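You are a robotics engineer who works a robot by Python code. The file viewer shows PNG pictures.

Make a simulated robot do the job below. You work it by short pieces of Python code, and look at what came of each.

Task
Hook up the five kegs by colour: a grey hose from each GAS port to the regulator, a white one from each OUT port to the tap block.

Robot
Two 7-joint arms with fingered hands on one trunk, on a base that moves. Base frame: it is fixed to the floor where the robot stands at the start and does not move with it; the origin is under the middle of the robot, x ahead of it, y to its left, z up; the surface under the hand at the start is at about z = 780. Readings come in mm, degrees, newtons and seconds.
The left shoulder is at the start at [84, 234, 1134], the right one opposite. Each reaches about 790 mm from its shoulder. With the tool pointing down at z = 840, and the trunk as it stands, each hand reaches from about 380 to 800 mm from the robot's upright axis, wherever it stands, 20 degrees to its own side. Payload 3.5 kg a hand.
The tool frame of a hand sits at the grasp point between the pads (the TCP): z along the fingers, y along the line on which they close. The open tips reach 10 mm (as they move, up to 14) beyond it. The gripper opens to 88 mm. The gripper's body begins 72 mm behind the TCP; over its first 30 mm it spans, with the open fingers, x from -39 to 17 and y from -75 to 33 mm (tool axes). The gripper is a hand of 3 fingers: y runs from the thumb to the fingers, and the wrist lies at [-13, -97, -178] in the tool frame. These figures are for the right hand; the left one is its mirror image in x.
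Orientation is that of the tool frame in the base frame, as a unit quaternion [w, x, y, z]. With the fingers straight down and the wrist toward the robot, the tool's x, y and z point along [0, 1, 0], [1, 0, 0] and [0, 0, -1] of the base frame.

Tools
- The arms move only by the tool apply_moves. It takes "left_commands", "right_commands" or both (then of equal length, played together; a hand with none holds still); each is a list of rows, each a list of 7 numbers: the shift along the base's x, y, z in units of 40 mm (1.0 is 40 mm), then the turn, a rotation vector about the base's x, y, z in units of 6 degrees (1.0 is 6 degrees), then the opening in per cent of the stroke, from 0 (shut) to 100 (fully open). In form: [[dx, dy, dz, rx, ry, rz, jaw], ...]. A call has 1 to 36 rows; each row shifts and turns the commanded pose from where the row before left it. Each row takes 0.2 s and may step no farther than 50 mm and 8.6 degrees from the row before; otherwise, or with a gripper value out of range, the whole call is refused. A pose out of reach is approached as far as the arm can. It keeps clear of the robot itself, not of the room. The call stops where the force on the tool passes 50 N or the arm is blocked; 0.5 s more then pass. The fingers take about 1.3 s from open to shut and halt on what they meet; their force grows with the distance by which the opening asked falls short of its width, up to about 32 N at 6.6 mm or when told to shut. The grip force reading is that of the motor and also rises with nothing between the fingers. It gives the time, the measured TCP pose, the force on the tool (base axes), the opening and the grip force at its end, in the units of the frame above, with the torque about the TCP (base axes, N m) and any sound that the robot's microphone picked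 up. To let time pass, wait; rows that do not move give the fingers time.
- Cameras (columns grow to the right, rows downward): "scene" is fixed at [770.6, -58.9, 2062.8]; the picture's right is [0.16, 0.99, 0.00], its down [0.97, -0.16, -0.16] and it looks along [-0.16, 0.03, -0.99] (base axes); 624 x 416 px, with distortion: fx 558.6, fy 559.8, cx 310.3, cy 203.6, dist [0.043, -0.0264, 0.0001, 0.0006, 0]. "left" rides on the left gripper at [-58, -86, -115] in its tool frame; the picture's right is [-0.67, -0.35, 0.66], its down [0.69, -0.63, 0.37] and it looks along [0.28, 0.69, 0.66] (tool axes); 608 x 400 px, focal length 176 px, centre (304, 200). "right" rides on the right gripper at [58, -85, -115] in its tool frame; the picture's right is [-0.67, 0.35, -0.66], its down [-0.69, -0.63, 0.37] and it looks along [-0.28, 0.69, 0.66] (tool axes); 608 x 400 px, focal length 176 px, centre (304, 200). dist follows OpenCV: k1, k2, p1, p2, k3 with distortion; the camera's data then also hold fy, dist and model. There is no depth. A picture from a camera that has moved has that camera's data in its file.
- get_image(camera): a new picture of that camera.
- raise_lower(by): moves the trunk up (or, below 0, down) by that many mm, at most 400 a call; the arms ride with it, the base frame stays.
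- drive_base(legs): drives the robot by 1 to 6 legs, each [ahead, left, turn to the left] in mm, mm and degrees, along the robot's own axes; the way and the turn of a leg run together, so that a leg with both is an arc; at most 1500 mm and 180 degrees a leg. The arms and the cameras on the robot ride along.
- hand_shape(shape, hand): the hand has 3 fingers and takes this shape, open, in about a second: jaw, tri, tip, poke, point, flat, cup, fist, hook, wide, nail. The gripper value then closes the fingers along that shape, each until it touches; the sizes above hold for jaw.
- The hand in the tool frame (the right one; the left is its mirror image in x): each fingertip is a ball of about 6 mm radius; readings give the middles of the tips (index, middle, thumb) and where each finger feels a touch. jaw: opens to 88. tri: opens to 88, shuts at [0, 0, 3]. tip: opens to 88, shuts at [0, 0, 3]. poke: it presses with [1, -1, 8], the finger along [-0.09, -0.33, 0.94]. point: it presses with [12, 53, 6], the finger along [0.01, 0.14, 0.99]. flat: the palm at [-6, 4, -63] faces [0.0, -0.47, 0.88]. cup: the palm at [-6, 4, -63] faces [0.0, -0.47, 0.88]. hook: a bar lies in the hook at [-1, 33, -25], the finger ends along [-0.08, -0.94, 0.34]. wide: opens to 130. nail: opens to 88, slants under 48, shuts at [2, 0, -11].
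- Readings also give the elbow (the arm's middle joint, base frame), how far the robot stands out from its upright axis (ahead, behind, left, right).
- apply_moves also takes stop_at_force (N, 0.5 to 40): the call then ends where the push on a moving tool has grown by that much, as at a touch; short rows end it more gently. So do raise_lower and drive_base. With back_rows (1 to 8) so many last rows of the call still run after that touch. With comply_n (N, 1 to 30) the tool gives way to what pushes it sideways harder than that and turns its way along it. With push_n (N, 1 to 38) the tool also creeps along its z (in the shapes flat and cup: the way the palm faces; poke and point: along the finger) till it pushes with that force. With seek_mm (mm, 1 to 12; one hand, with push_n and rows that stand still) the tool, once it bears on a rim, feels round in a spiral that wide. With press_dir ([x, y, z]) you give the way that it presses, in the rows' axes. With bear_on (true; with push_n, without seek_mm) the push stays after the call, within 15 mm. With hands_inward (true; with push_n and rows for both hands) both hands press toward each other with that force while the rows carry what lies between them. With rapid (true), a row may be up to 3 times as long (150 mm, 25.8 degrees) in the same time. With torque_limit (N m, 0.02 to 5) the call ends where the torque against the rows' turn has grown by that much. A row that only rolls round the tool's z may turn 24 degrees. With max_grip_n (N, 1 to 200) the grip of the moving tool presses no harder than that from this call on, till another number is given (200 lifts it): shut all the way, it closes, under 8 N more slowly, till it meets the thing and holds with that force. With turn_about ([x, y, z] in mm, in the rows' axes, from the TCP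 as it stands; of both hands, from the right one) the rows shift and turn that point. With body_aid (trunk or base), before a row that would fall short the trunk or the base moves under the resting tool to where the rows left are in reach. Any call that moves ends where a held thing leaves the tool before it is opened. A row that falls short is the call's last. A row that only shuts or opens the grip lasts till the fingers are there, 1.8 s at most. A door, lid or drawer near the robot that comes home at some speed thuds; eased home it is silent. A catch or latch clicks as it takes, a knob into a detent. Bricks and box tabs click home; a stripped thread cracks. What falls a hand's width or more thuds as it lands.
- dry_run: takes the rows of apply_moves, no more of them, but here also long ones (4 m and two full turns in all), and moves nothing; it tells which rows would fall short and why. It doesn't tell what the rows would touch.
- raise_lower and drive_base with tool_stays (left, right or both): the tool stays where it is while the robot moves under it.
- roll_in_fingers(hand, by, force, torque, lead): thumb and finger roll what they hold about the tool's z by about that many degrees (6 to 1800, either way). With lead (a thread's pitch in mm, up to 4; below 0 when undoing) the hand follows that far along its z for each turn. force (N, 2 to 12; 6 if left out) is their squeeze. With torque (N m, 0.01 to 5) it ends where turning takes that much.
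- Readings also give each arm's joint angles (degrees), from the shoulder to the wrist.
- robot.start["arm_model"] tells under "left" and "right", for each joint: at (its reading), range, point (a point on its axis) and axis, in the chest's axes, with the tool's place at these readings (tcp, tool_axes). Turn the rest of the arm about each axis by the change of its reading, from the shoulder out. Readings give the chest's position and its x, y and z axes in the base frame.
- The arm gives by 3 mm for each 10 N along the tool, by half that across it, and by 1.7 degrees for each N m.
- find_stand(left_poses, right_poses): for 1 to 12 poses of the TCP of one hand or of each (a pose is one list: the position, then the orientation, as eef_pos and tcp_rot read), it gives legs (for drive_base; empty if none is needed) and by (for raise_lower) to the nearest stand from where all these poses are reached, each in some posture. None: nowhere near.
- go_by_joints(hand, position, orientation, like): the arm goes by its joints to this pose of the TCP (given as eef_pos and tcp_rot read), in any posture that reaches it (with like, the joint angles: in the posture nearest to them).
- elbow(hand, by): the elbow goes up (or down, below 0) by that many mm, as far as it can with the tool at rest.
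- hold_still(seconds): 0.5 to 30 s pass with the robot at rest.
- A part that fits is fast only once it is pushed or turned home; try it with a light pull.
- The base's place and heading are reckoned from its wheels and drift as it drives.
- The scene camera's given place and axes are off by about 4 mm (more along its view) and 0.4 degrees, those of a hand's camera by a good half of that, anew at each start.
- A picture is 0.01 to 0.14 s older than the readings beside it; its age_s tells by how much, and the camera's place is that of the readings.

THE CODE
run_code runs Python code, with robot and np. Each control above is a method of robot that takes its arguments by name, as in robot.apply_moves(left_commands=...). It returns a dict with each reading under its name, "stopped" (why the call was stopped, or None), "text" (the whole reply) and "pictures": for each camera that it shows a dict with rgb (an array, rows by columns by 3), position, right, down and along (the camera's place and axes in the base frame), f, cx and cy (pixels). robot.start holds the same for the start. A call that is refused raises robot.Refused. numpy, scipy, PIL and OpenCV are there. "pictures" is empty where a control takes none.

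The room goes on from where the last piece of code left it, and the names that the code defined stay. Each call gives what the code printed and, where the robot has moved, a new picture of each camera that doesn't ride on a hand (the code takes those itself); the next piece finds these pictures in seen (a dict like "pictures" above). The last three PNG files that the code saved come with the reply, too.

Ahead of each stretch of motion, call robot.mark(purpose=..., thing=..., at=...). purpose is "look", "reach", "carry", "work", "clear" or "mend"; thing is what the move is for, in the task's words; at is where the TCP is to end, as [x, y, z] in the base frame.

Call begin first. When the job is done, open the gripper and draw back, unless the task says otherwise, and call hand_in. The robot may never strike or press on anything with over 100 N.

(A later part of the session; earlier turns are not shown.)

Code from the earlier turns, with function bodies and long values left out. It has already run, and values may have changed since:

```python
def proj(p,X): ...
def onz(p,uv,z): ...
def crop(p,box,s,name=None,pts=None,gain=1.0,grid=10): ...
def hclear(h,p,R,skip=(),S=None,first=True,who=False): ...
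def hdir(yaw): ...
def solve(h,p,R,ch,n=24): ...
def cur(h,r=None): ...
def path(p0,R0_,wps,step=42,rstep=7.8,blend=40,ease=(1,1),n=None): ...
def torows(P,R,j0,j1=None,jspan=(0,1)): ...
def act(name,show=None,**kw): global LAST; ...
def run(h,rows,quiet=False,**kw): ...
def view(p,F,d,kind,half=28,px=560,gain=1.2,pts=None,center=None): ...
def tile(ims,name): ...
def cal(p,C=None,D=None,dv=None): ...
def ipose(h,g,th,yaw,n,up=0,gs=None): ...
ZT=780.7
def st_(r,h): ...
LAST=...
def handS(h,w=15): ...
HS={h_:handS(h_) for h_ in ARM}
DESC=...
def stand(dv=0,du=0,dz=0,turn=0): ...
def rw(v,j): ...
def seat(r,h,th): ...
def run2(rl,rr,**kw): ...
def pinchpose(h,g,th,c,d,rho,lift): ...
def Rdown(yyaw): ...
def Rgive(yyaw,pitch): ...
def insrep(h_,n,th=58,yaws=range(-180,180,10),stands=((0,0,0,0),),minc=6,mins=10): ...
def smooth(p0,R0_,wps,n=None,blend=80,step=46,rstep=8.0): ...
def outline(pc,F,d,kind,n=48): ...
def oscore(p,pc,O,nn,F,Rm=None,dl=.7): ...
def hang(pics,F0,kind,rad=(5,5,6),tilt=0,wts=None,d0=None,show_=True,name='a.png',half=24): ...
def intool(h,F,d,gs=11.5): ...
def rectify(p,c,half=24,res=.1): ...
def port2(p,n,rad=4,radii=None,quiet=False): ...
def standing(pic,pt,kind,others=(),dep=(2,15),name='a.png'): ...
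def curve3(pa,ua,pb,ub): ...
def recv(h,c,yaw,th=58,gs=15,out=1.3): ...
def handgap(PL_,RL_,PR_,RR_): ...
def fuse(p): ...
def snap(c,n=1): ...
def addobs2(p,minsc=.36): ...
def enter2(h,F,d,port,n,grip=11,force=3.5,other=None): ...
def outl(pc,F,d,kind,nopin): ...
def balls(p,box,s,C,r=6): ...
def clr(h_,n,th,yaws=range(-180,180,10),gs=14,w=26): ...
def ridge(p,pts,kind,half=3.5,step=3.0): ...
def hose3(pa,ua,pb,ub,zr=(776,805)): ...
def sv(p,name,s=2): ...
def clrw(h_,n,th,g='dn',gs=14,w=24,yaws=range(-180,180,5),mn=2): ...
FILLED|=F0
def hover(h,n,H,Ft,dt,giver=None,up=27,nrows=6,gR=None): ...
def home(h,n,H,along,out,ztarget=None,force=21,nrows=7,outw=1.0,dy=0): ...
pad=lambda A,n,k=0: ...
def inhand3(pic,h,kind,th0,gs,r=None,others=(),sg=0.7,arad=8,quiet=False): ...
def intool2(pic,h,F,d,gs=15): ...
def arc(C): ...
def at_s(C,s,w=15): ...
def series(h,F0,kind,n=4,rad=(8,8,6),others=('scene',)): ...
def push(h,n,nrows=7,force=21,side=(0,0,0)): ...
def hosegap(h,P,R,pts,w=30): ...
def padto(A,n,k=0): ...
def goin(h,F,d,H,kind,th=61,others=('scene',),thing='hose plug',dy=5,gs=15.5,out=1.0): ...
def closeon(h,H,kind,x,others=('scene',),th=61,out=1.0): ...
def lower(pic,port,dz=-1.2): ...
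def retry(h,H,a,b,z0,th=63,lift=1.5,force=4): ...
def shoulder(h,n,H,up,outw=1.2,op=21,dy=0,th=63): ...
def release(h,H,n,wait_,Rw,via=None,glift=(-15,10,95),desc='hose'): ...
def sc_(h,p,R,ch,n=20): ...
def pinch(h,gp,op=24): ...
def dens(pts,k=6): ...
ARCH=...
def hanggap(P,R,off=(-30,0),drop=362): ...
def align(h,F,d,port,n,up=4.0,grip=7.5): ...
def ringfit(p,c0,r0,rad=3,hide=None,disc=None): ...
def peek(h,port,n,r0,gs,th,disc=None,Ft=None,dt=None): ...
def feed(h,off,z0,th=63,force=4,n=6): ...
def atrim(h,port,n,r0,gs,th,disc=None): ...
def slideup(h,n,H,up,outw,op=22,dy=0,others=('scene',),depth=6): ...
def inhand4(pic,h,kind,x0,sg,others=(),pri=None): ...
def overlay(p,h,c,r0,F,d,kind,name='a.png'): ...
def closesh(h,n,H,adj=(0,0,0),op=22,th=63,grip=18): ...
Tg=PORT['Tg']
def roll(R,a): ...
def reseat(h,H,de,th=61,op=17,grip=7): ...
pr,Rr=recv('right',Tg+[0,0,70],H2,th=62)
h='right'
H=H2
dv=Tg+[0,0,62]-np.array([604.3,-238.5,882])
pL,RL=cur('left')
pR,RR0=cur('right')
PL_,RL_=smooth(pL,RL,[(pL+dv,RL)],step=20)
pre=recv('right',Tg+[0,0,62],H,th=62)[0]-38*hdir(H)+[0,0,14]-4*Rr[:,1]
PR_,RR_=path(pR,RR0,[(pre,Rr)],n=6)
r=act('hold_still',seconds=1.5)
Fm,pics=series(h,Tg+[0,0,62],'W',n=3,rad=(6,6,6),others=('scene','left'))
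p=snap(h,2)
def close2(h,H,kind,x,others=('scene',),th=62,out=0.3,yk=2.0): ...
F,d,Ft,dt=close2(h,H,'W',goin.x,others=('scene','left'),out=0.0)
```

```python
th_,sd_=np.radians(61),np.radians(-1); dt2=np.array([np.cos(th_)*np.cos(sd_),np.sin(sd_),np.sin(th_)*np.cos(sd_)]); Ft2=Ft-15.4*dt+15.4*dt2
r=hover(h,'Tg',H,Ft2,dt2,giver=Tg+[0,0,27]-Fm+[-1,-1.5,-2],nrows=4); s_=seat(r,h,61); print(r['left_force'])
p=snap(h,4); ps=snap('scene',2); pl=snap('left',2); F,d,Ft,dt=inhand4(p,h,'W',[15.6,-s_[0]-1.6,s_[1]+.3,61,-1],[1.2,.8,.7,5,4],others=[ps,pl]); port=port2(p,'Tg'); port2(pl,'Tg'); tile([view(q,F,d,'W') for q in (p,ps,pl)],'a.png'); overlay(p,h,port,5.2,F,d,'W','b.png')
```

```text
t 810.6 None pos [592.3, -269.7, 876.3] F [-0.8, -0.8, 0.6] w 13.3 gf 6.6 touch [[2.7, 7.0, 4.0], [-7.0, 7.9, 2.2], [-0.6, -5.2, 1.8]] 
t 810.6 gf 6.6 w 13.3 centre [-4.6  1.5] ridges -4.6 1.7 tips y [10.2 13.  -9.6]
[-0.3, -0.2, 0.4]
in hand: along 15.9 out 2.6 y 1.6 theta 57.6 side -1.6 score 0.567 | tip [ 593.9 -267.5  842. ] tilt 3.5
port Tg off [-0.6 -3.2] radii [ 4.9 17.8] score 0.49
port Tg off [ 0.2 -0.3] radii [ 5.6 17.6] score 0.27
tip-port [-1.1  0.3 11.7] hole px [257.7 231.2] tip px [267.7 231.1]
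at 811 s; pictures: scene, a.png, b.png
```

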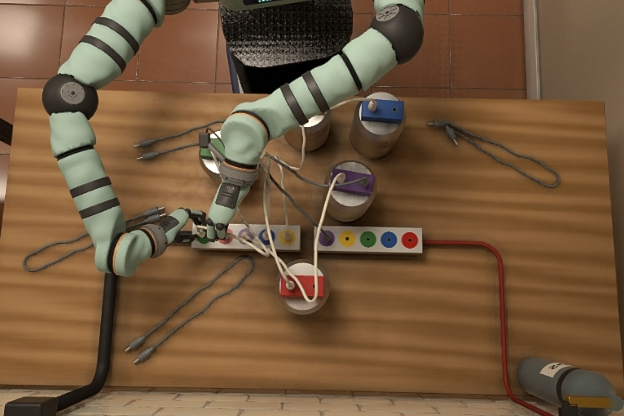

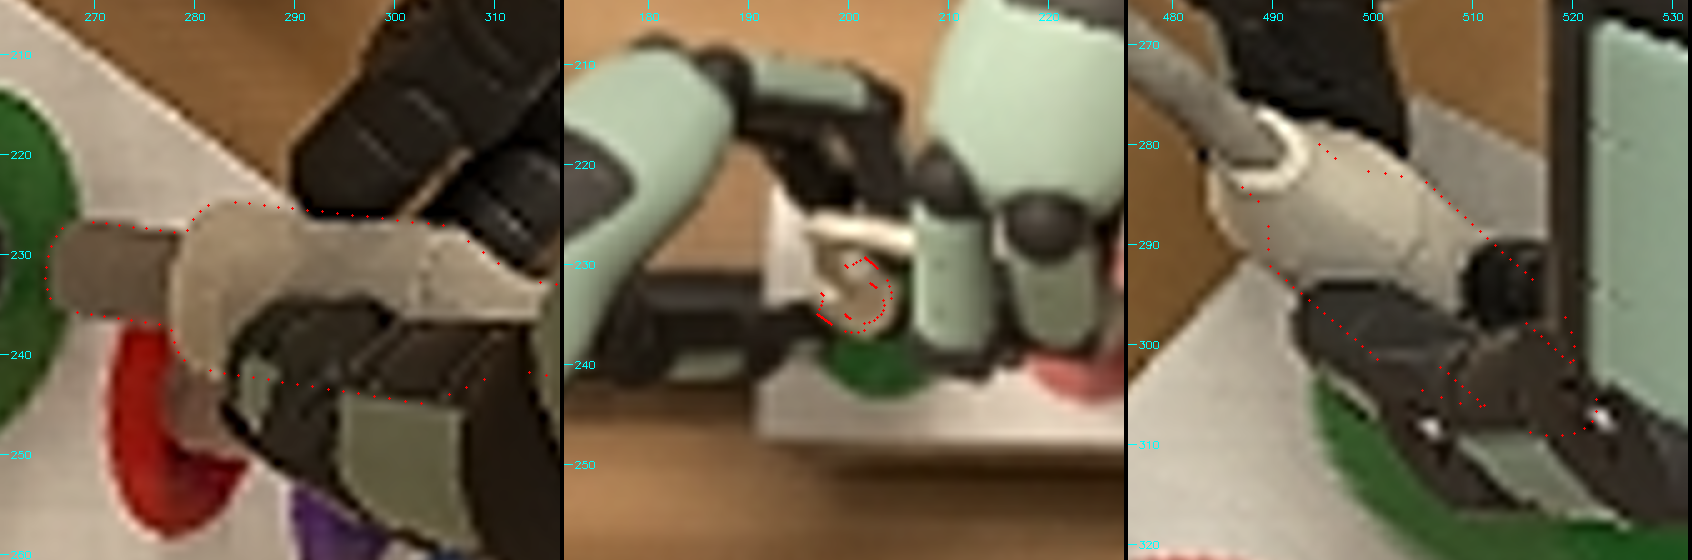

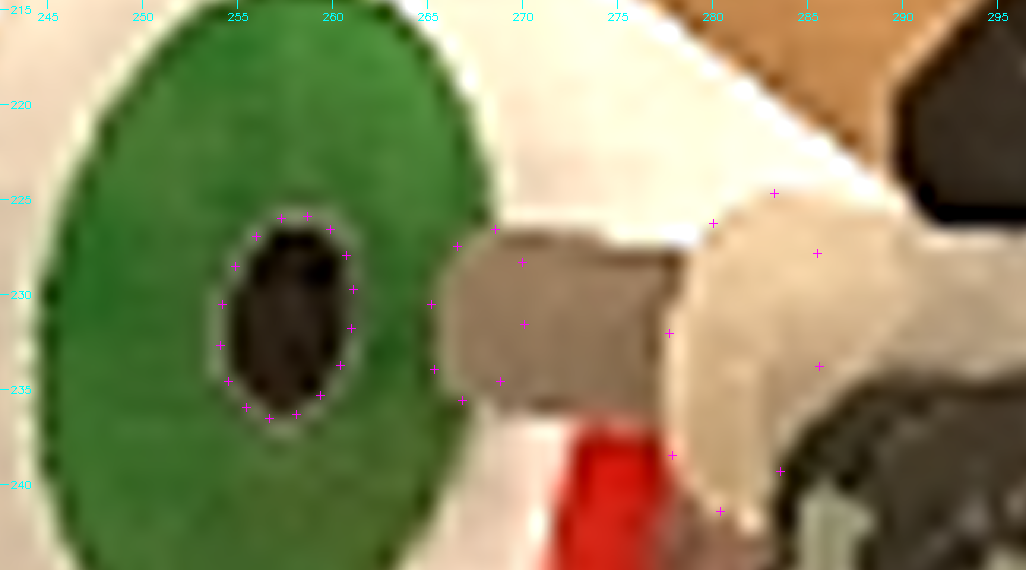

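```python
port=lower(p,port,-1.8); tip=F+15.5*d; print(port,tip)
def down2(h,v,n=3,gz=None):
    g=[rw([0,0,(v[2] if gz is None else gz)/n],0)]*n; a=[rw(np.array(v)/n,0)]*n; p0=cur(h)[0]; r=run2(*((g,a) if h=='right' else (a,g))); print('off',(cur(h)[0]-p0-v).round(1),'F',r[h+'_force']); return cur(h)[0]-p0
def closeup(h,port,r0,tipe,disc=None,rp=4.4,name='a.png'):
    p=snap(h,5); c,s=ringfit(p,port,r0,disc=disc,rad=1.5); pc=cal(p); a=np.arange(16)*np.pi/8; u=np.c_[np.cos(a),np.sin(a),0*a]; x0,y0=np.ravel(proj(pc,c)).astype(int)
    J=np.array([np.ravel(proj(pc,c+v))-np.ravel(proj(pc,c)) for v in ([1,0,0],[0,1,0],[0,0,1])]).T; closeup.J=J
    print('port',c.round(1),'tip est - port',(tipe-c).round(1),'hole px',np.ravel(proj(pc,c)).round(1),'tip px',np.ravel(proj(pc,tipe)).round(1),'above hole px',np.ravel(proj(pc,np.r_[c[:2],tipe[2]])).round(1),'J',J.round(2).tolist())
    crop(p,(x0-12,y0-12,x0+20,y0+12) if h=='right' else (x0-20,y0-12,x0+12,y0+12),30,name,gain=2.0,grid=2,pts=proj(pc,np.r_[c+r0*u,tipe+rp*u[::2]])); return p,c
v=port+[0,0,2.2]-tip
robot.mark(purpose='work',thing='push the plug into '+DESC['Tg'],at=[float(x) for x in cur(h)[0]+v-[0,0,15]])
tipe=tip+down2(h,v); seat(LAST,h,60); p,c=closeup(h,port,5.2,tipe,disc=17.8)
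```

```text
[ 594.9 -265.6  828.5] [ 593.9 -267.5  842. ]
off [ 1.3 -0.4 -0.5] F [0.0, -0.9, 1.1]
t 811.8 gf 6.9 w 13.3 centre [-4.6  1.9] ridges -4.7 1.7 tips y [10.2 13.  -9.6]
port [ 595.2 -264.7  828.5] tip est - port [ 1.  -1.4  1.7] hole px [266.9 231.5] tip px [267.2 232.5] above hole px [268.3 231.7] J [[-0.18, 0.61, 0.84], [1.04, 0.12, 0.08]]
at 812 s; pictures: scene, a.png
```

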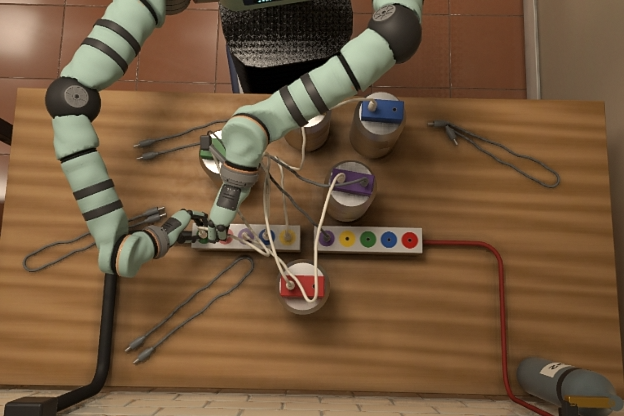

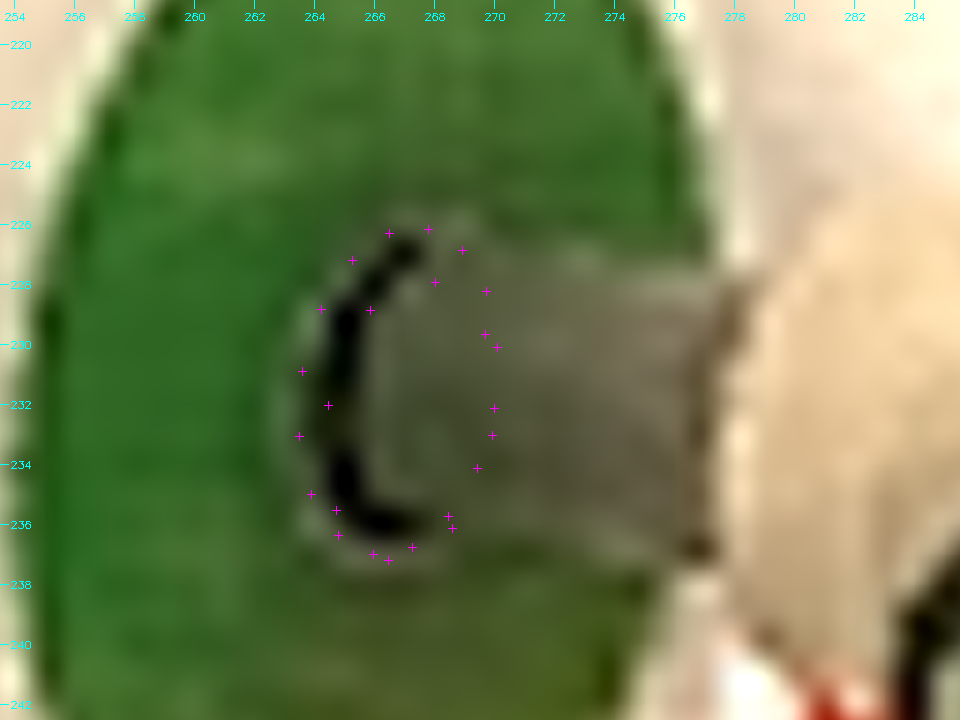

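```python
def feed2(h,v0,z0,th=63,force=4,n=6,gz=-2.0):
    g=[rw([0,0,gz],0)]*n; a=[rw([v0[0],v0[1],-1.6],0)]+[rw([0,0,-2.2],0)]*(n-1); r=run2(*((g,a) if h=='right' else (a,g)),stop_at_force=force); st_(r,h); dep=z0-r[h+'_eef_pos'][2]; print('depth %.1f'%dep); seat(r,h,th)
    p=snap(h,3); crop(p,(245,205,335,275) if h=='right' else (273,205,363,275),10,'a.png',gain=2.0,grid=5); return dep,p
z0=cur(h)[0][2]-1.7; dep,p=feed2(h,(0,0),z0,th=60); print(LAST['left_eef_pos'])
```

```text
t 813.5 stopped in row 6 (right hand): the force on the tool changed by as much as was asked; the commanded pose now lies on the row's line, as far along as the tool got pos [595.8, -268.1, 857.3] F [-0.5, 0.1, 0.4] w 13.6 gf 7.0 touch [[2.5, 5.8, 4.1], [-8.7, 7.8, 2.8], [-0.9, -5.2, 1.6]] 
depth 5.5
t 813.5 gf 7.0 w 13.6 centre [-5.3  1.4] ridges -4.7 1.5 tips y [10.2 13.  -9.6]
[627.0, -198.3, 1035.3]
at 814 s; pictures: scene, a.png
```

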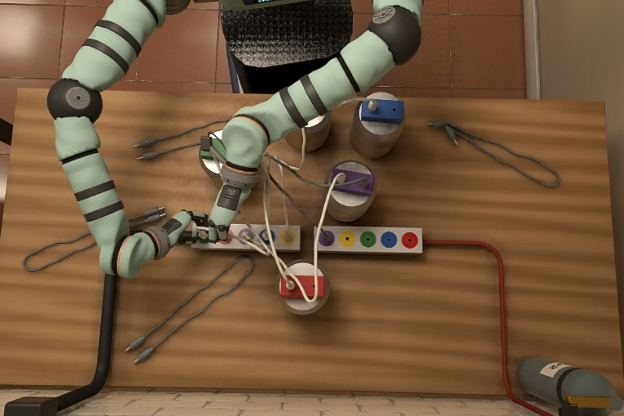

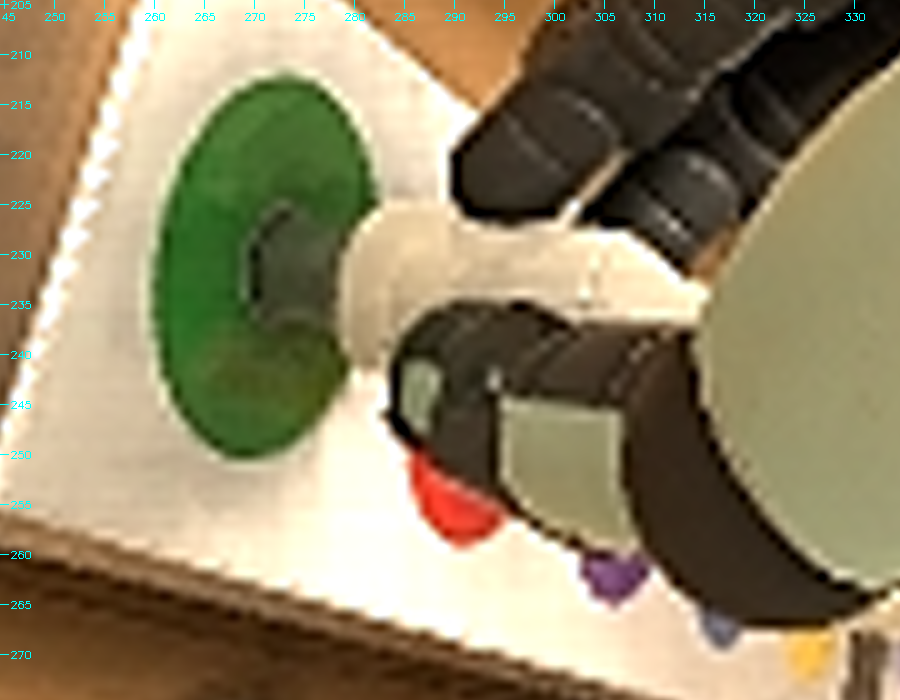

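```python
p=slideup(h,'Tg',H,11.0,3.0,op=20,dy=0)
ps=snap('scene',2); pl=snap('left',2); F,d=hang([p,ps,pl],port+[0,0,11],'W',rad=(2,2,3),tilt=4,wts=[1,.5,.5]); print(intool2(p,h,F,d,28))
```

```text
t 814.8 None pos [597.2, -265.5, 868.0] F [-0.1, 0.0, -0.6] w 17.0 gf 0.2 touch [[2.9, 7.6, 4.6], None, [-1.1, -5.6, 3.2]] 
front [ 596.5 -263.9  840.6] d [-0.02, -0.01, -1.0] scores [0.29, 0.39, 0.17]
plug in tool: along 24.3 out 0.0 y 1.6 theta 59.9
(np.float64(24.323847489395575), np.float64(0.007399490126290651), np.float64(1.56235159183917))
at 815 s; pictures: scene, b.png, a.png
```

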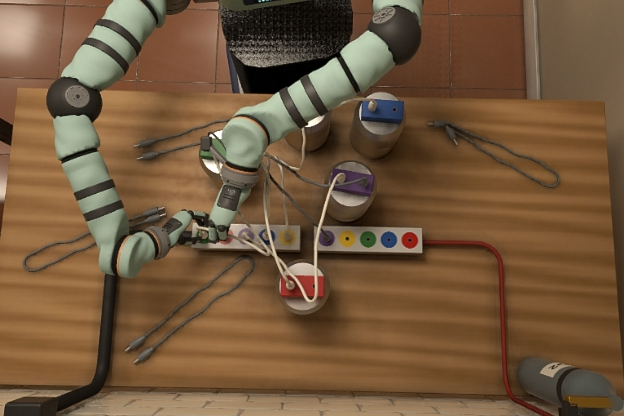

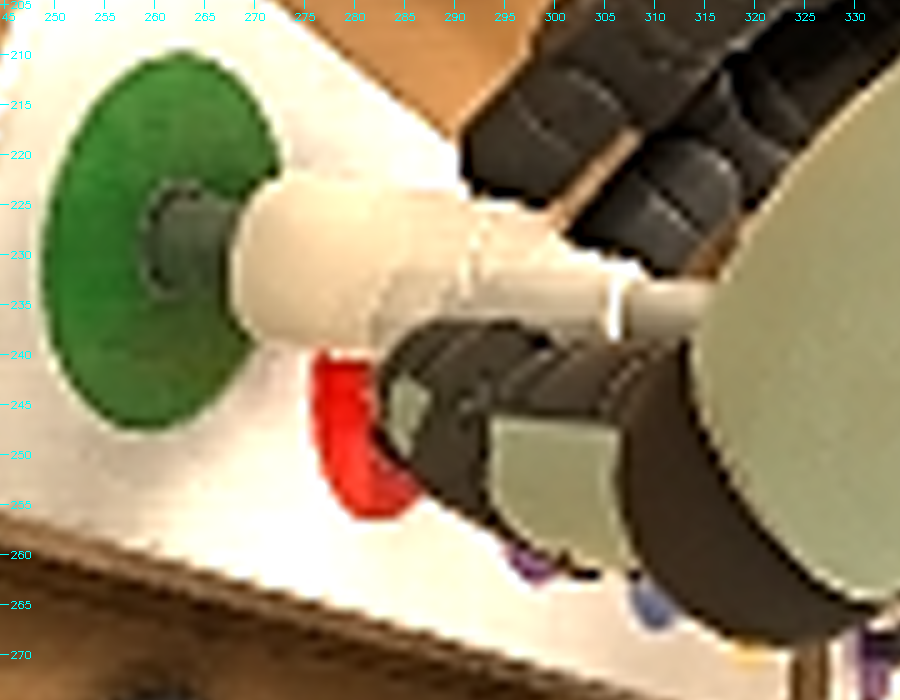

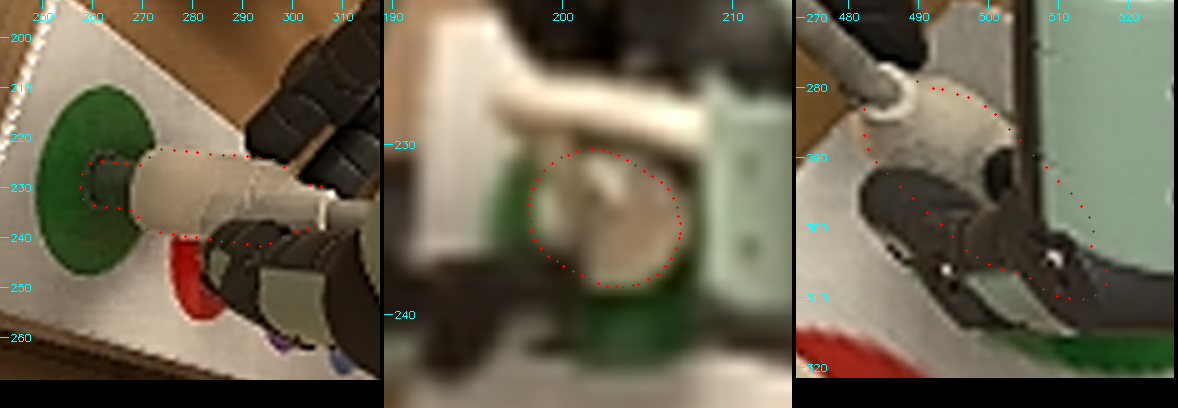

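```python
r=run(h,[rw([0,0,0],25)],quiet=True)
ok=closesh(h,'Tg',H,adj=(-0.5,0,2.5),op=25,th=61); print(ok)
```

```text
t 818.1 None pos [597.1, -265.6, 870.1] F [-0.3, -0.4, 0.6] w 6.1 gf 12.1 touch [[4.6, 6.2, 3.7], [-5.7, 1.4, 0.8], [0.5, -6.6, 3.2]] 
t 818.1 gf 12.1 w 6.1 centre [ 1.7 -0.6] ridges -8.0 1.6 tips y [  9.7   2.4 -11.1]
TCP over port 39.8
False
at 818 s; pictures: scene, b.png
```

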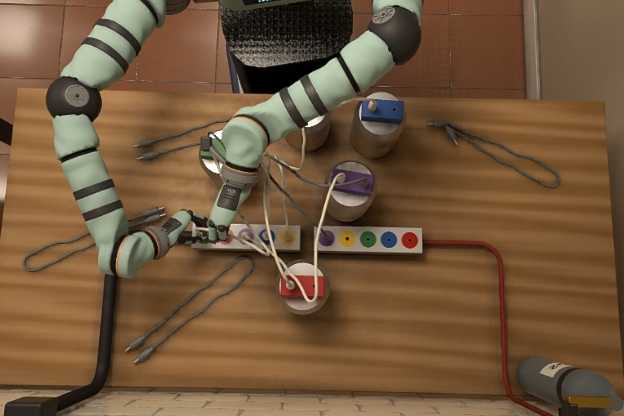

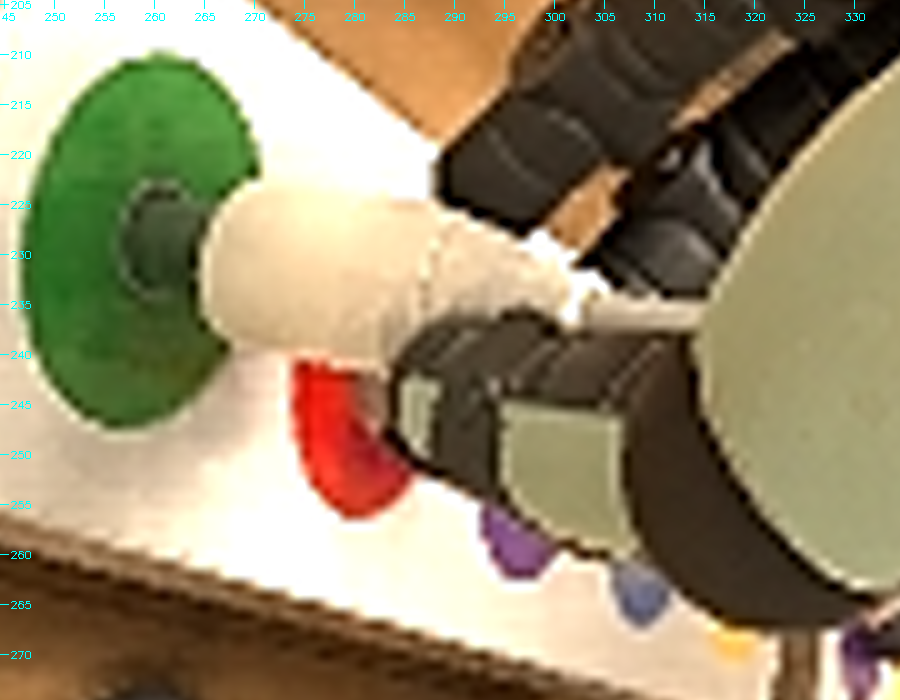

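```python
r=run(h,[rw([0,0,0],15)],quiet=True)
ok=closesh(h,'Tg',H,adj=(-2.0,1.3,-0.5),op=15,th=61); print(ok)
if ok:
    r=push(h,'Tg',9,force=21); seat(r,h,61); p=snap(h,2); crop(p,(245,205,335,275),10,'a.png',gain=2.0,grid=5)
```

```text
t 820.4 None pos [594.6, -266.1, 871.4] F [0.0, -0.5, 1.3] w 5.4 gf 11.9 touch [[3.3, 6.1, 4.8], [-4.5, 4.0, 3.8], [-0.3, -7.0, 5.1]] 
t 820.4 gf 11.9 w 5.4 centre [-0.8 -0.7] ridges -6.3 0.7 tips y [  9.6   7.5 -11.7]
TCP over port 41.1
True
t 823.1 stopped in row 9 (right hand): the force on the tool changed by as much as was asked; the commanded pose now lies on the row's line, as far along as the tool got pos [593.3, -268.8, 860.6] F [-2.3, -2.4, 4.6] w 2.9 gf 18.0 touch [[1.0, 7.0, 5.4], [-7.1, 4.8, 4.8], [-1.4, -5.9, 4.2]] snap
went 10.8 TCP over port 30.3
t 823.1 gf 18.0 w 2.9 centre [-2.1  0.4] ridges -6.2 -1.3 tips y [ 9.3  8.2 -8.6]
at 823 s; pictures: scene, b.png, a.png
```

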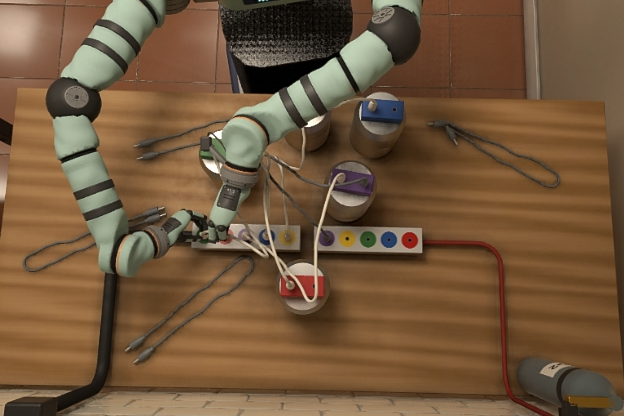

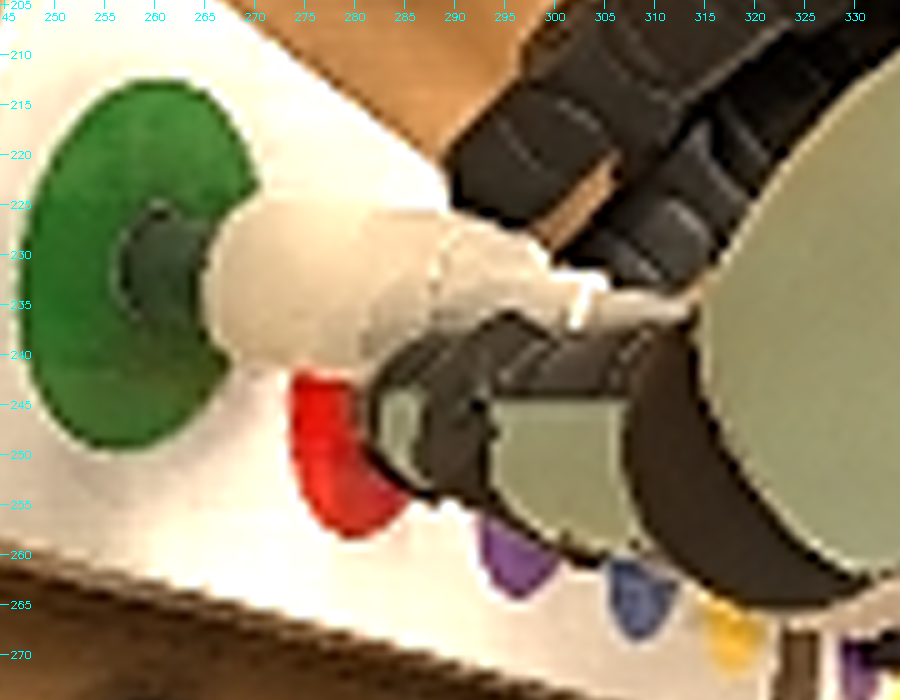

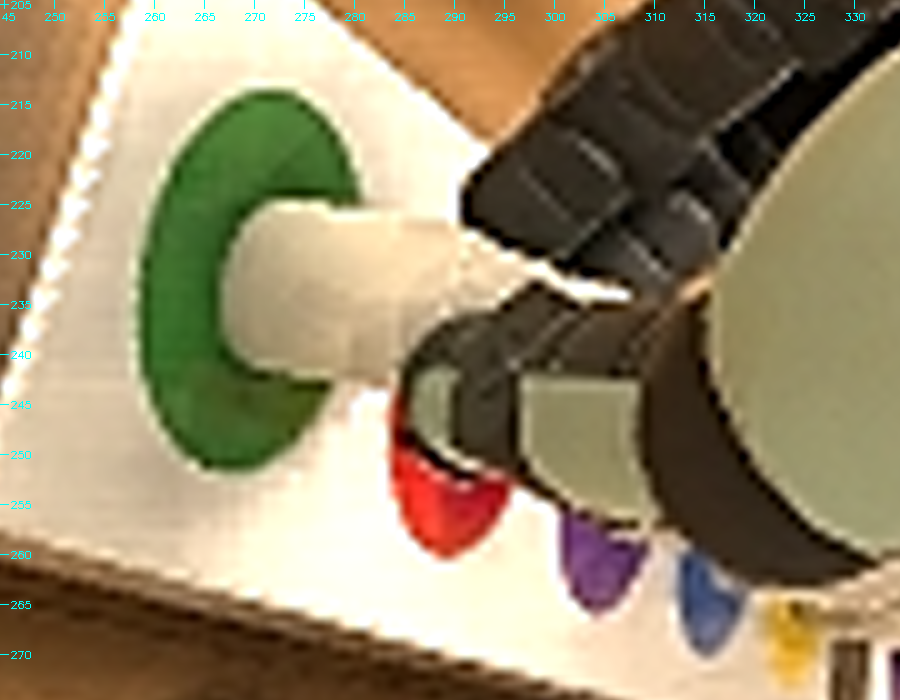

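```python
FILLED.add('Tg')
ps=snap('scene',4); crop(ps,(150,80,400,320),4,'a.png',gain=1.2,grid=20); sv(snap('left'),'b.png'); sv(snap('right'),'c.png')
```

```text
at 823 s; pictures: a.png, b.png, c.png
```

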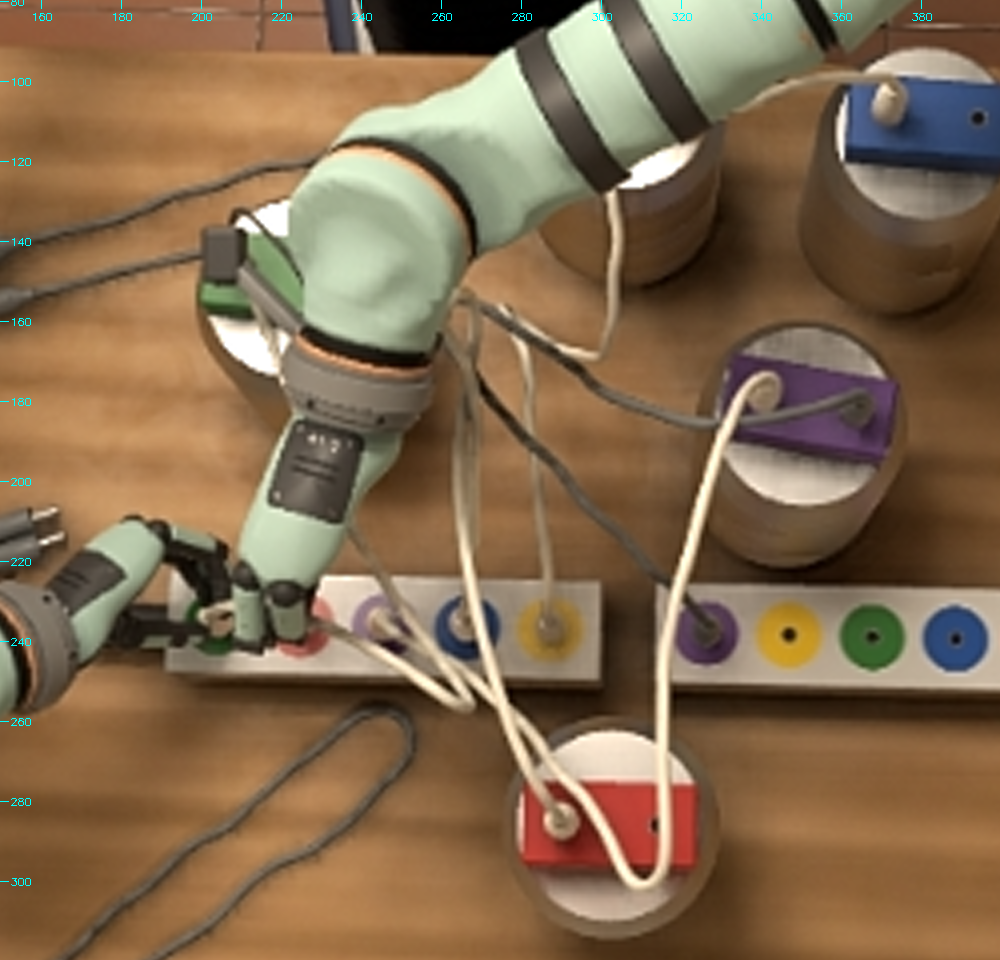

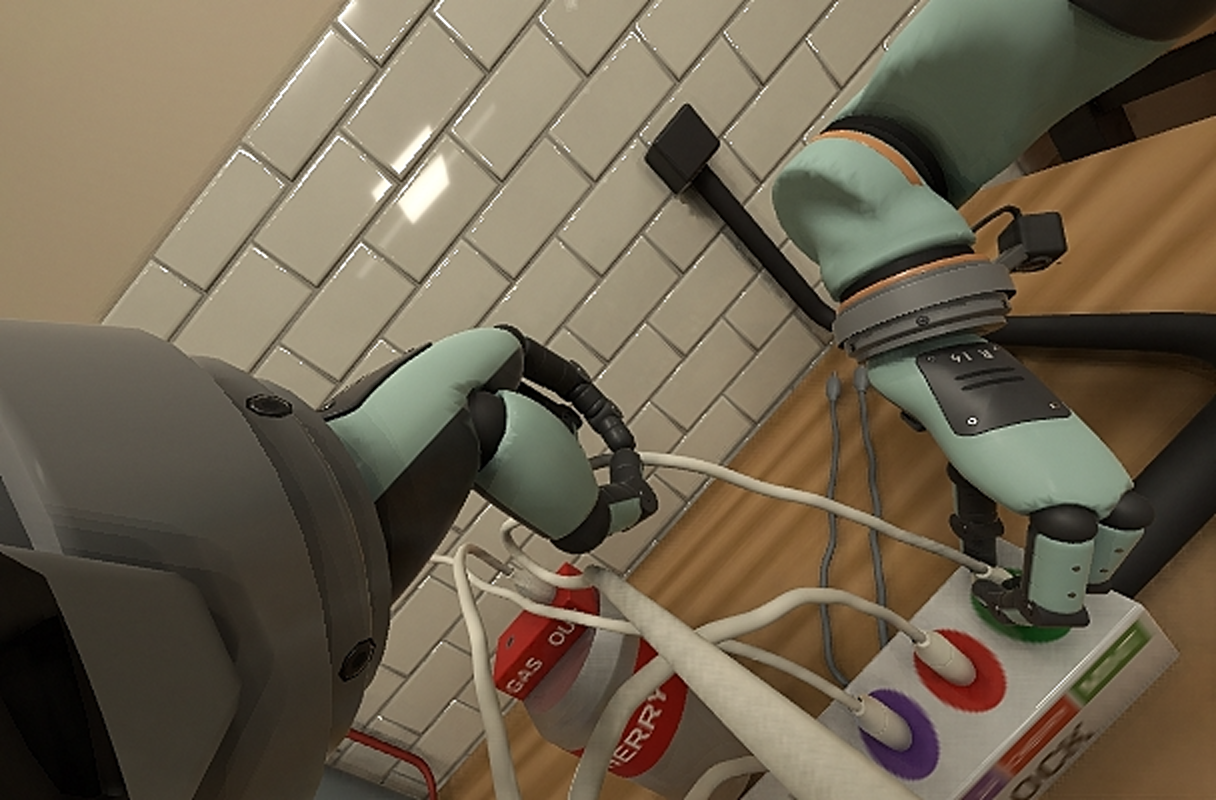

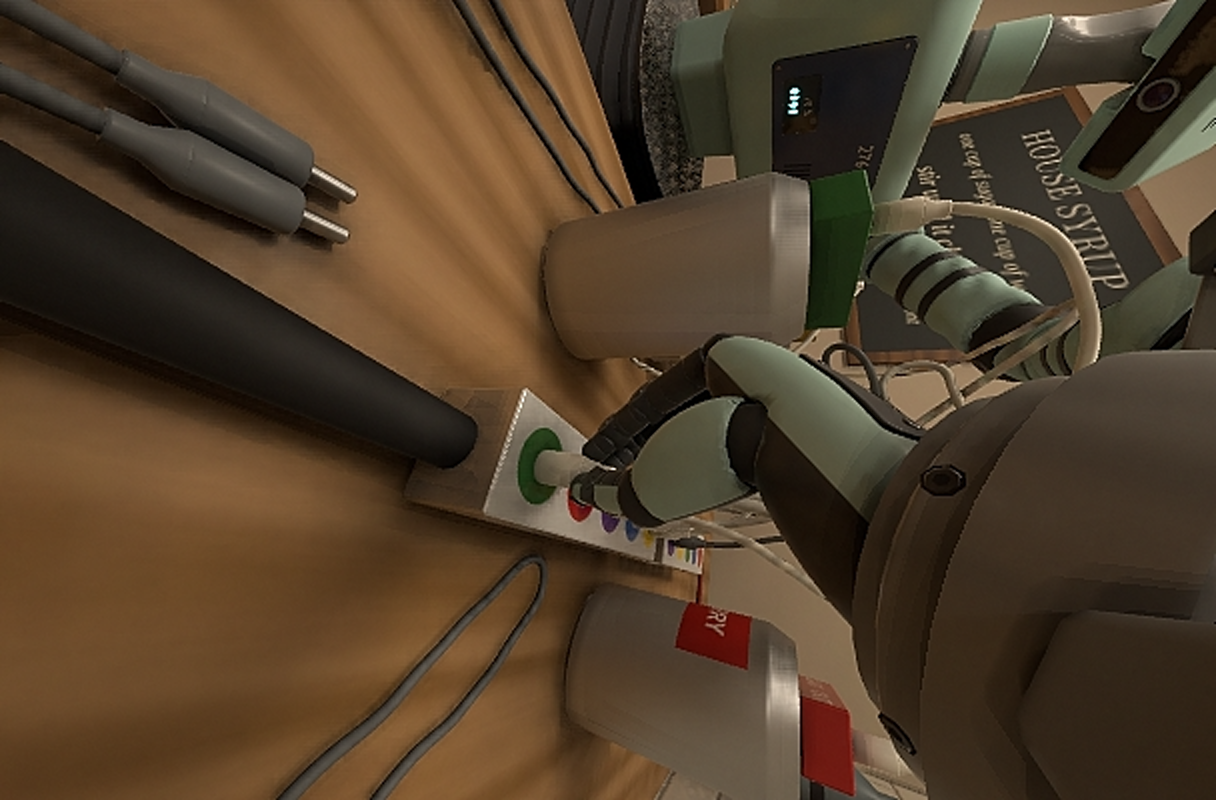

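```python
print(HS['right'].round().astype(int).tolist())
```

```text
[[0, -12, 3, 6], [1, -15, -4, 7], [1, -18, -10, 8], [2, -21, -16, 8], [2, -21, -16, 10], [3, -22, -32, 12], [5, -23, -47, 13], [6, -24, -62, 15], [5, 12, 3, 6], [5, 19, -4, 7], [5, 25, -10, 7], [5, 32, -17, 7], [5, 32, -17, 7], [5, 32, -28, 8], [4, 32, -40, 8], [4, 33, -51, 8], [4, 33, -62, 9], [-9, 12, 3, 6], [-10, 19, -4, 7], [-10, 25, -10, 7], [-10, 32, -17, 7], [-10, 32, -17, 7], [-11, 32, -28, 8], [-12, 32, -40, 8], [-13, 33, -51, 8], [-14, 33, -62, 9], [-6, 25, -74, 20], [-7, 5, -83, 21], [-9, -15, -91, 23], [-10, -35, -100, 24], [-13, -36, -129, 15], [1, -41, -125, 15], [6, -51, -117, 15], [1, -62, -109, 15], [-13, -66, -106, 15], [-26, -62, -109, 15], [-32, -51, -117, 15], [-26, -41, -125, 15], [-13, -70, -142, 34], [-13, -83, -160, 39], [-13, -97, -178, 44], [18, -56, -122, 8], [38, -72, -120, 8], [58, -88, -119, 8], [60, -89, -119, 16]]
at 823 s; pictures: none, as the robot has not moved
```

```python
def scan(h_,n,g='dn',ths=(62,70,78),yaws=range(-180,180,10),chs=None,minc=3,mins=6,gs=13,arch=False):
    S=handS(h_,22); chs=chs or {'0':stand(0,0,-72)}
    for th in ths:
        ok=[(y,hclear(h_,*ipose(h_,g,th,y,n,gs=gs),S=S,first=False,skip=(n,),who=True)) for y in yaws]; ok=[(y,c) for y,c in ok if c[0]>=minc]
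        print(h_,n,g,'th',th,'clear:',[y for y,c in ok])
        for k,ch_ in chs.items():
            o=[]
            for y,c in ok:
                pp=ipose(h_,g,th,y,n,gs=gs); s=solve(h_,*pp,ch_,14)
                if s is not None and s[1][0]>=mins: o.append('%d(c%.0f s%.0f j4=%.0f%s)'%(y,c[0],s[1][0],s[0][0][3],' a%d'%min(hosegap(h_,[pp[0]],[pp[1]],A,24)[0] for A in ARCH.values()) if arch else ''))
            print('    ',k,' '.join(o))
chs={'-72':stand(0,0,-72),'-150':stand(0,0,-150)}
scan('left','Ry','dn',ths=(62,72,82),chs=chs); scan('right','Ry','dn',ths=(62,72,82),chs=chs)
```

```text
left Ry dn th 62 clear: [-140, -130, -120, -110, -100]
     -72 
     -150 
left Ry dn th 72 clear: [-130, -120, -110]
     -72 
     -150 
left Ry dn th 82 clear: [-150, -120, -60, -50, 130]
     -72 
     -150 
right Ry dn th 62 clear: [-170, -160, -150, -140, -130, -120]
     -72 
     -150 
right Ry dn th 72 clear: [-160, -150, -140, 120]
     -72 
     -150 
right Ry dn th 82 clear: [-150, -20, -10, 30, 40, 110, 120, 130]
     -72 
     -150 -20(c7 s9 j4=75) -10(c4 s6 j4=70)
at 823 s; pictures: none, as the robot has not moved
```

```python
for h_ in ('left','right'):
  S=handS(h_,20)
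  for th in (72,78,84,90):
    o=[]
    for y in range(-180,180,5):
        c=hclear(h_,*ipose(h_,'dn',th,y,'Ry',gs=15),S=S,first=False,skip=('Ry',),who=True)
        if c[0]>=0: o.append('%d:%.0f%s'%(y,c[0],c[1][-2:]))
    print(h_,th,' '.join(o))
c=hclear('left',*ipose('left','dn',78,-55,'Ry',gs=15),S=handS('left',20),first=False,skip=('Ry',),who=True); print(c)
c=hclear('right',*ipose('right','dn',75,-15,'Ry',gs=15),S=handS('right',20),first=False,skip=('Ry',),who=True); print(c)
```

```text
left 72 -140:3gr -135:9gr -130:8gp -125:7gp -120:6gp -115:5gp -110:4gp -105:4gp -100:2gp -95:0gp -30:0Rp 110:4gp 115:2Rp 120:2Rp 125:1Rp 130:0Rp
left 78 -155:1gr -135:2gr -130:6gr -125:6gp -120:5gp -115:4gp -110:3gp -105:2gp -100:0gp -55:1gp -50:2gp -45:4gp -40:3Rp -35:0Rp 120:3gp 125:4Rp 130:3Rp 135:2Rp 140:1Rp 145:1Rp
left 84 -155:3gr -150:8gr -145:4gr -140:2gr -135:1gr -130:2gr -125:3gp -120:2gp -115:2gp -110:1gp -105:0gp -85:0gp -80:1gp -75:2gp -70:2gp -65:4gp -60:5gp -55:7gp -50:6Rp -45:3Rp -40:1Rp 130:2gp 135:5Rp 140:4Rp 145:3Rp 150:2Rp 155:0gr
left 90 -150:6gp -145:4gp -140:2gp -135:1gp -130:0gp -100:0gp -95:1gp -90:2gp -85:3gp -80:4gp -75:5gp -70:7gp -65:8gp -60:8Rp -55:5Rp -50:2Rp 140:0gp 145:3gp 150:4Rp 155:4Rp 160:3Rp 165:2gr
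right 72 -170:1Rp -165:3Rp -160:6Rp -155:8Rp -150:11Rp -145:14Rp -140:14gp -135:8gp -130:4gp -15:1gp -10:3gp -5:4gp 0:3Rp 5:2Rp 10:0Rp 115:3gr 120:4Rp 125:1Rp
right 78 -165:1Rp -160:3Rp -155:6Rp -150:9Rp -145:8gp -140:3gp -25:2gp -20:8gp -15:7Rp -10:5Rp -5:4Rp 0:3Rp 5:2Rp 10:1Rp 15:1Rp 20:2Rp 25:2Rp 30:2gp 35:1gp 110:4gr 115:9gp 120:8Rp 125:6Rp 130:3Rp 135:0Rp
right 84 -160:1Rp -155:4Rp -150:1gp -25:6gp -20:7Rp -15:6Rp -10:4Rp -5:3Rp 0:3Rp 5:2Rp 10:3Rp 15:3Rp 20:4Rp 25:5Rp 30:6Rp 35:7gp 40:5gp 45:2gr 50:1gr 105:3gp 110:4gp 115:6gp 120:8gp 125:9Rp 130:6Rp 135:3Rp 140:1Rp
right 90 -30:3gp -25:6Rp -20:5Rp -15:4Rp -10:4Rp -5:3Rp 0:3Rp 5:4Rp 10:4Rp 15:6Rp 20:7Rp 25:6gr 30:3gr 35:1gr 40:0gr 45:1gr 50:3gr 55:0gr 110:0gp 115:1gp 120:2gp 125:4gp 130:6gp 135:6Rp 140:4Rp 145:1Rp
(0.8, 'kegp', [6.0, 25.0, -74.0])
(6.1, 'kegp', [-9.0, -15.0, -91.0])
at 823 s; pictures: none, as the robot has not moved
```

```python
for h_ in ('left','right'):
  S=handS(h_,20)
  for th in (64,70,75):
    o=[]
    for y in range(-180,180,5):
        c=hclear(h_,*ipose(h_,'up',th,y,'Ry',gs=15),S=S,first=False,skip=('Ry',),who=True)
        if c[0]>=0: o.append('%d:%.0f%s'%(y,c[0],c[1][-2:]))
    print(h_,th,' '.join(o))
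chs={'-72':stand(0,0,-72),'-150':stand(0,0,-150),'-200':stand(0,0,-200)}
scan('left','Ry','up',ths=(68,75),chs=chs,gs=15,minc=2,yaws=range(-180,180,5)); scan('right','Ry','up',ths=(68,75),chs=chs,gs=15,minc=2,yaws=range(-180,180,5))
```

```text
left 64 -180:3Rp -175:5Rp -170:8Rp -165:11Rp -160:14Rp -155:17Rp -150:18gp -145:11gp -140:4gp 175:0Rp
left 70 -180:1Rp -175:3Rp -170:6Rp -165:9Rp -160:12Rp -155:12gp -150:6gp 110:0gr
left 75 -175:2Rp -170:4Rp -165:7Rp -160:10Rp -155:4gp 105:5gr 110:5Rp 115:2Rp
right 64 -150:4gr -145:10gr -140:5gr -135:1gr -125:3gr -120:8gr -115:8gp -110:7gp -105:6gp -100:5gp -95:4gp -90:2gp 115:0gp 120:3Rp 125:2Rp 130:1Rp 135:0Rp
right 70 -150:0gr -145:8gr -140:14gr -135:8gr -130:3gr -115:2gr -110:6gp -105:5gp -100:4gp -95:3gp 125:1gp 130:4Rp 135:3Rp 140:2Rp 145:2gr
right 75 -145:3gr -140:10gr -135:12gr -130:8gr -125:3gr -105:4gr -100:4gp -95:1gp 135:4gp 140:4Rp 145:4Rp 150:3Rp 155:3Rp 160:3gr
left Ry up th 68 clear: [-175, -170, -165, -160, -155, -150, -145]
     -72 -160(c12 s6 j4=20) -155(c15 s18 j4=34) -150(c10 s19 j4=43) -145(c3 s30 j4=50)
     -150 -170(c6 s11 j4=38) -165(c9 s16 j4=46) -160(c12 s25 j4=52) -155(c15 s29 j4=58) -150(c10 s30 j4=63) -145(c3 s30 j4=67)
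     -200 -170(c6 s12 j4=51) -165(c9 s18 j4=56) -160(c12 s19 j4=61) -155(c15 s29 j4=66) -150(c10 s30 j4=70) -145(c3 s28 j4=74)
left Ry up th 75 clear: [-170, -165, -160, -155, 105, 110]
     -72 -170(c4 s8 j4=17) -165(c7 s16 j4=33) -160(c10 s13 j4=41) -155(c4 s29 j4=48)
     -150 -170(c4 s21 j4=51) -165(c7 s15 j4=56) -160(c10 s30 j4=61) -155(c4 s29 j4=65)
     -200 -170(c4 s21 j4=60) -165(c7 s26 j4=64) -160(c10 s30 j4=68) -155(c4 s30 j4=72)
right Ry up th 68 clear: [-145, -140, -135, -115, -110, -105, -100, -95, 125, 130]
     -72 125(c4 s13 j4=61) 130(c3 s10 j4=57)
     -150 
     -200 
right Ry up th 75 clear: [-145, -140, -135, -130, -125, -105, -100, 135, 140, 145, 150, 155, 160]
     -72 135(c4 s9 j4=57) 140(c4 s8 j4=53) 150(c2 s11 j4=41) 155(c2 s10 j4=33)
     -150 135(c4 s14 j4=71) 140(c4 s8 j4=68) 145(c3 s8 j4=64) 150(c2 s10 j4=60)
     -200
at 823 s; pictures: none, as the robot has not moved
```

```python
pcs=cal(snap('scene')); 
G2n=np.array([onz(pcs,(u/2-.25,v/2-.25),ZT+2.5) for u,v in [(285,432),(240,450),(200,463),(150,477),(100,489),(65,505),(48,525)]])
G2f=np.array([onz(pcs,(u/2-.25,v/2-.25),ZT+2.5) for u,v in [(290,441),(250,458),(215,475),(180,495),(130,517),(95,535),(62,543)]])
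print(np.c_[G2n,arc(G2n)].round()); print(G2f.round())
for s in (215,230,245):
    pin,a=at_s(G2n,s); R=Rdown(a-90); gp=pin-R@[1.8,-0.5,-8]; gp[2]=775
    print(s,pin.round(),round(a),[sc_('right',gp,R,stand(0,0,dz)) for dz in (-72,-110,-150)],hclear('right',gp,R,skip=('table',),who=True))
chs={'-72':stand(0,0,-72),'-110':stand(0,0,-110)}
scan('left','yG','dn',ths=(63,),chs=chs,gs=15,arch=True,yaws=range(-130,40,10))
scan('left','yG','up',ths=(68,),chs=chs,gs=15,arch=True,yaws=list(range(-180,-90,10))+list(range(90,180,10)))
```

```text
[[ 522. -406.  784.    0.]
 [ 534. -458.  784.   54.]
 [ 541. -505.  784.  101.]
 [ 548. -562.  784.  158.]
 [ 552. -618.  784.  215.]
 [ 564. -658.  784.  257.]
 [ 583. -679.  784.  285.]]
[[ 533. -401.  784.]
 [ 545. -448.  784.]
 [ 558. -489.  784.]
 [ 574. -530.  784.]
 [ 590. -588.  784.]
 [ 603. -628.  784.]
 [ 606. -665.  784.]]
215 [ 552. -618.  784.] 100 ['30/j4=54', '30/j4=62', '30/j4=65'] (104.0, 'tube', [5.0, 32.0, -28.0])
230 [ 557. -633.  784.] 106 ['30/j4=39', '30/j4=49', '30/j4=56'] (114.2, 'tube', [5.0, 32.0, -28.0])
245 [ 561. -647.  784.] 109 ['9/j4=11', '30/j4=36', '30/j4=46'] (126.3, 'tube', [5.0, 32.0, -28.0])
left yG dn th 63 clear: [-130, -120, -110, -100, -90, -80, -70, -60, -50, -40]
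     -72 -130(c22 s26 j4=90 a-20) -120(c22 s16 j4=93 a-20) -110(c22 s30 j4=96 a-20) -100(c22 s30 j4=101 a-19) -90(c22 s30 j4=105 a-16) -80(c22 s30 j4=110 a-10) -70(c22 s30 j4=114 a-3) -60(c19 s26 j4=118 a4) -50(c13 s21 j4=123 a11) -40(c8 s17 j4=127 a19)
     -110 -130(c22 s23 j4=91 a-20) -120(c22 s30 j4=94 a-20) -110(c22 s23 j4=97 a-20) -100(c22 s30 j4=101 a-19) -90(c22 s30 j4=106 a-16) -80(c22 s30 j4=110 a-10) -70(c22 s29 j4=115 a-3) -60(c19 s22 j4=120 a4) -50(c13 s20 j4=124 a11) -40(c8 s17 j4=127 a19)
left yG up th 68 clear: [-170, -160, -150, -140, -130, -120, -110, -100, 90, 100]
     -72 -170(c7 s27 j4=116 a-23) -160(c12 s24 j4=120 a-17) -150(c18 s18 j4=126 a-11) -140(c24 s15 j4=129 a-7) -130(c24 s9 j4=135 a-4) -120(c24 s7 j4=137 a-1) 90(c14 s10 j4=84 a-10) 100(c7 s25 j4=84 a-18)
     -110 -170(c7 s25 j4=117 a-23) -160(c12 s22 j4=122 a-17) -150(c18 s18 j4=126 a-11) -140(c24 s15 j4=129 a-7) -130(c24 s11 j4=133 a-4) -120(c24 s7 j4=137 a-1) 90(c14 s24 j4=85 a-10) 100(c7 s29 j4=85 a-18)
at 823 s; pictures: none, as the robot has not moved
```

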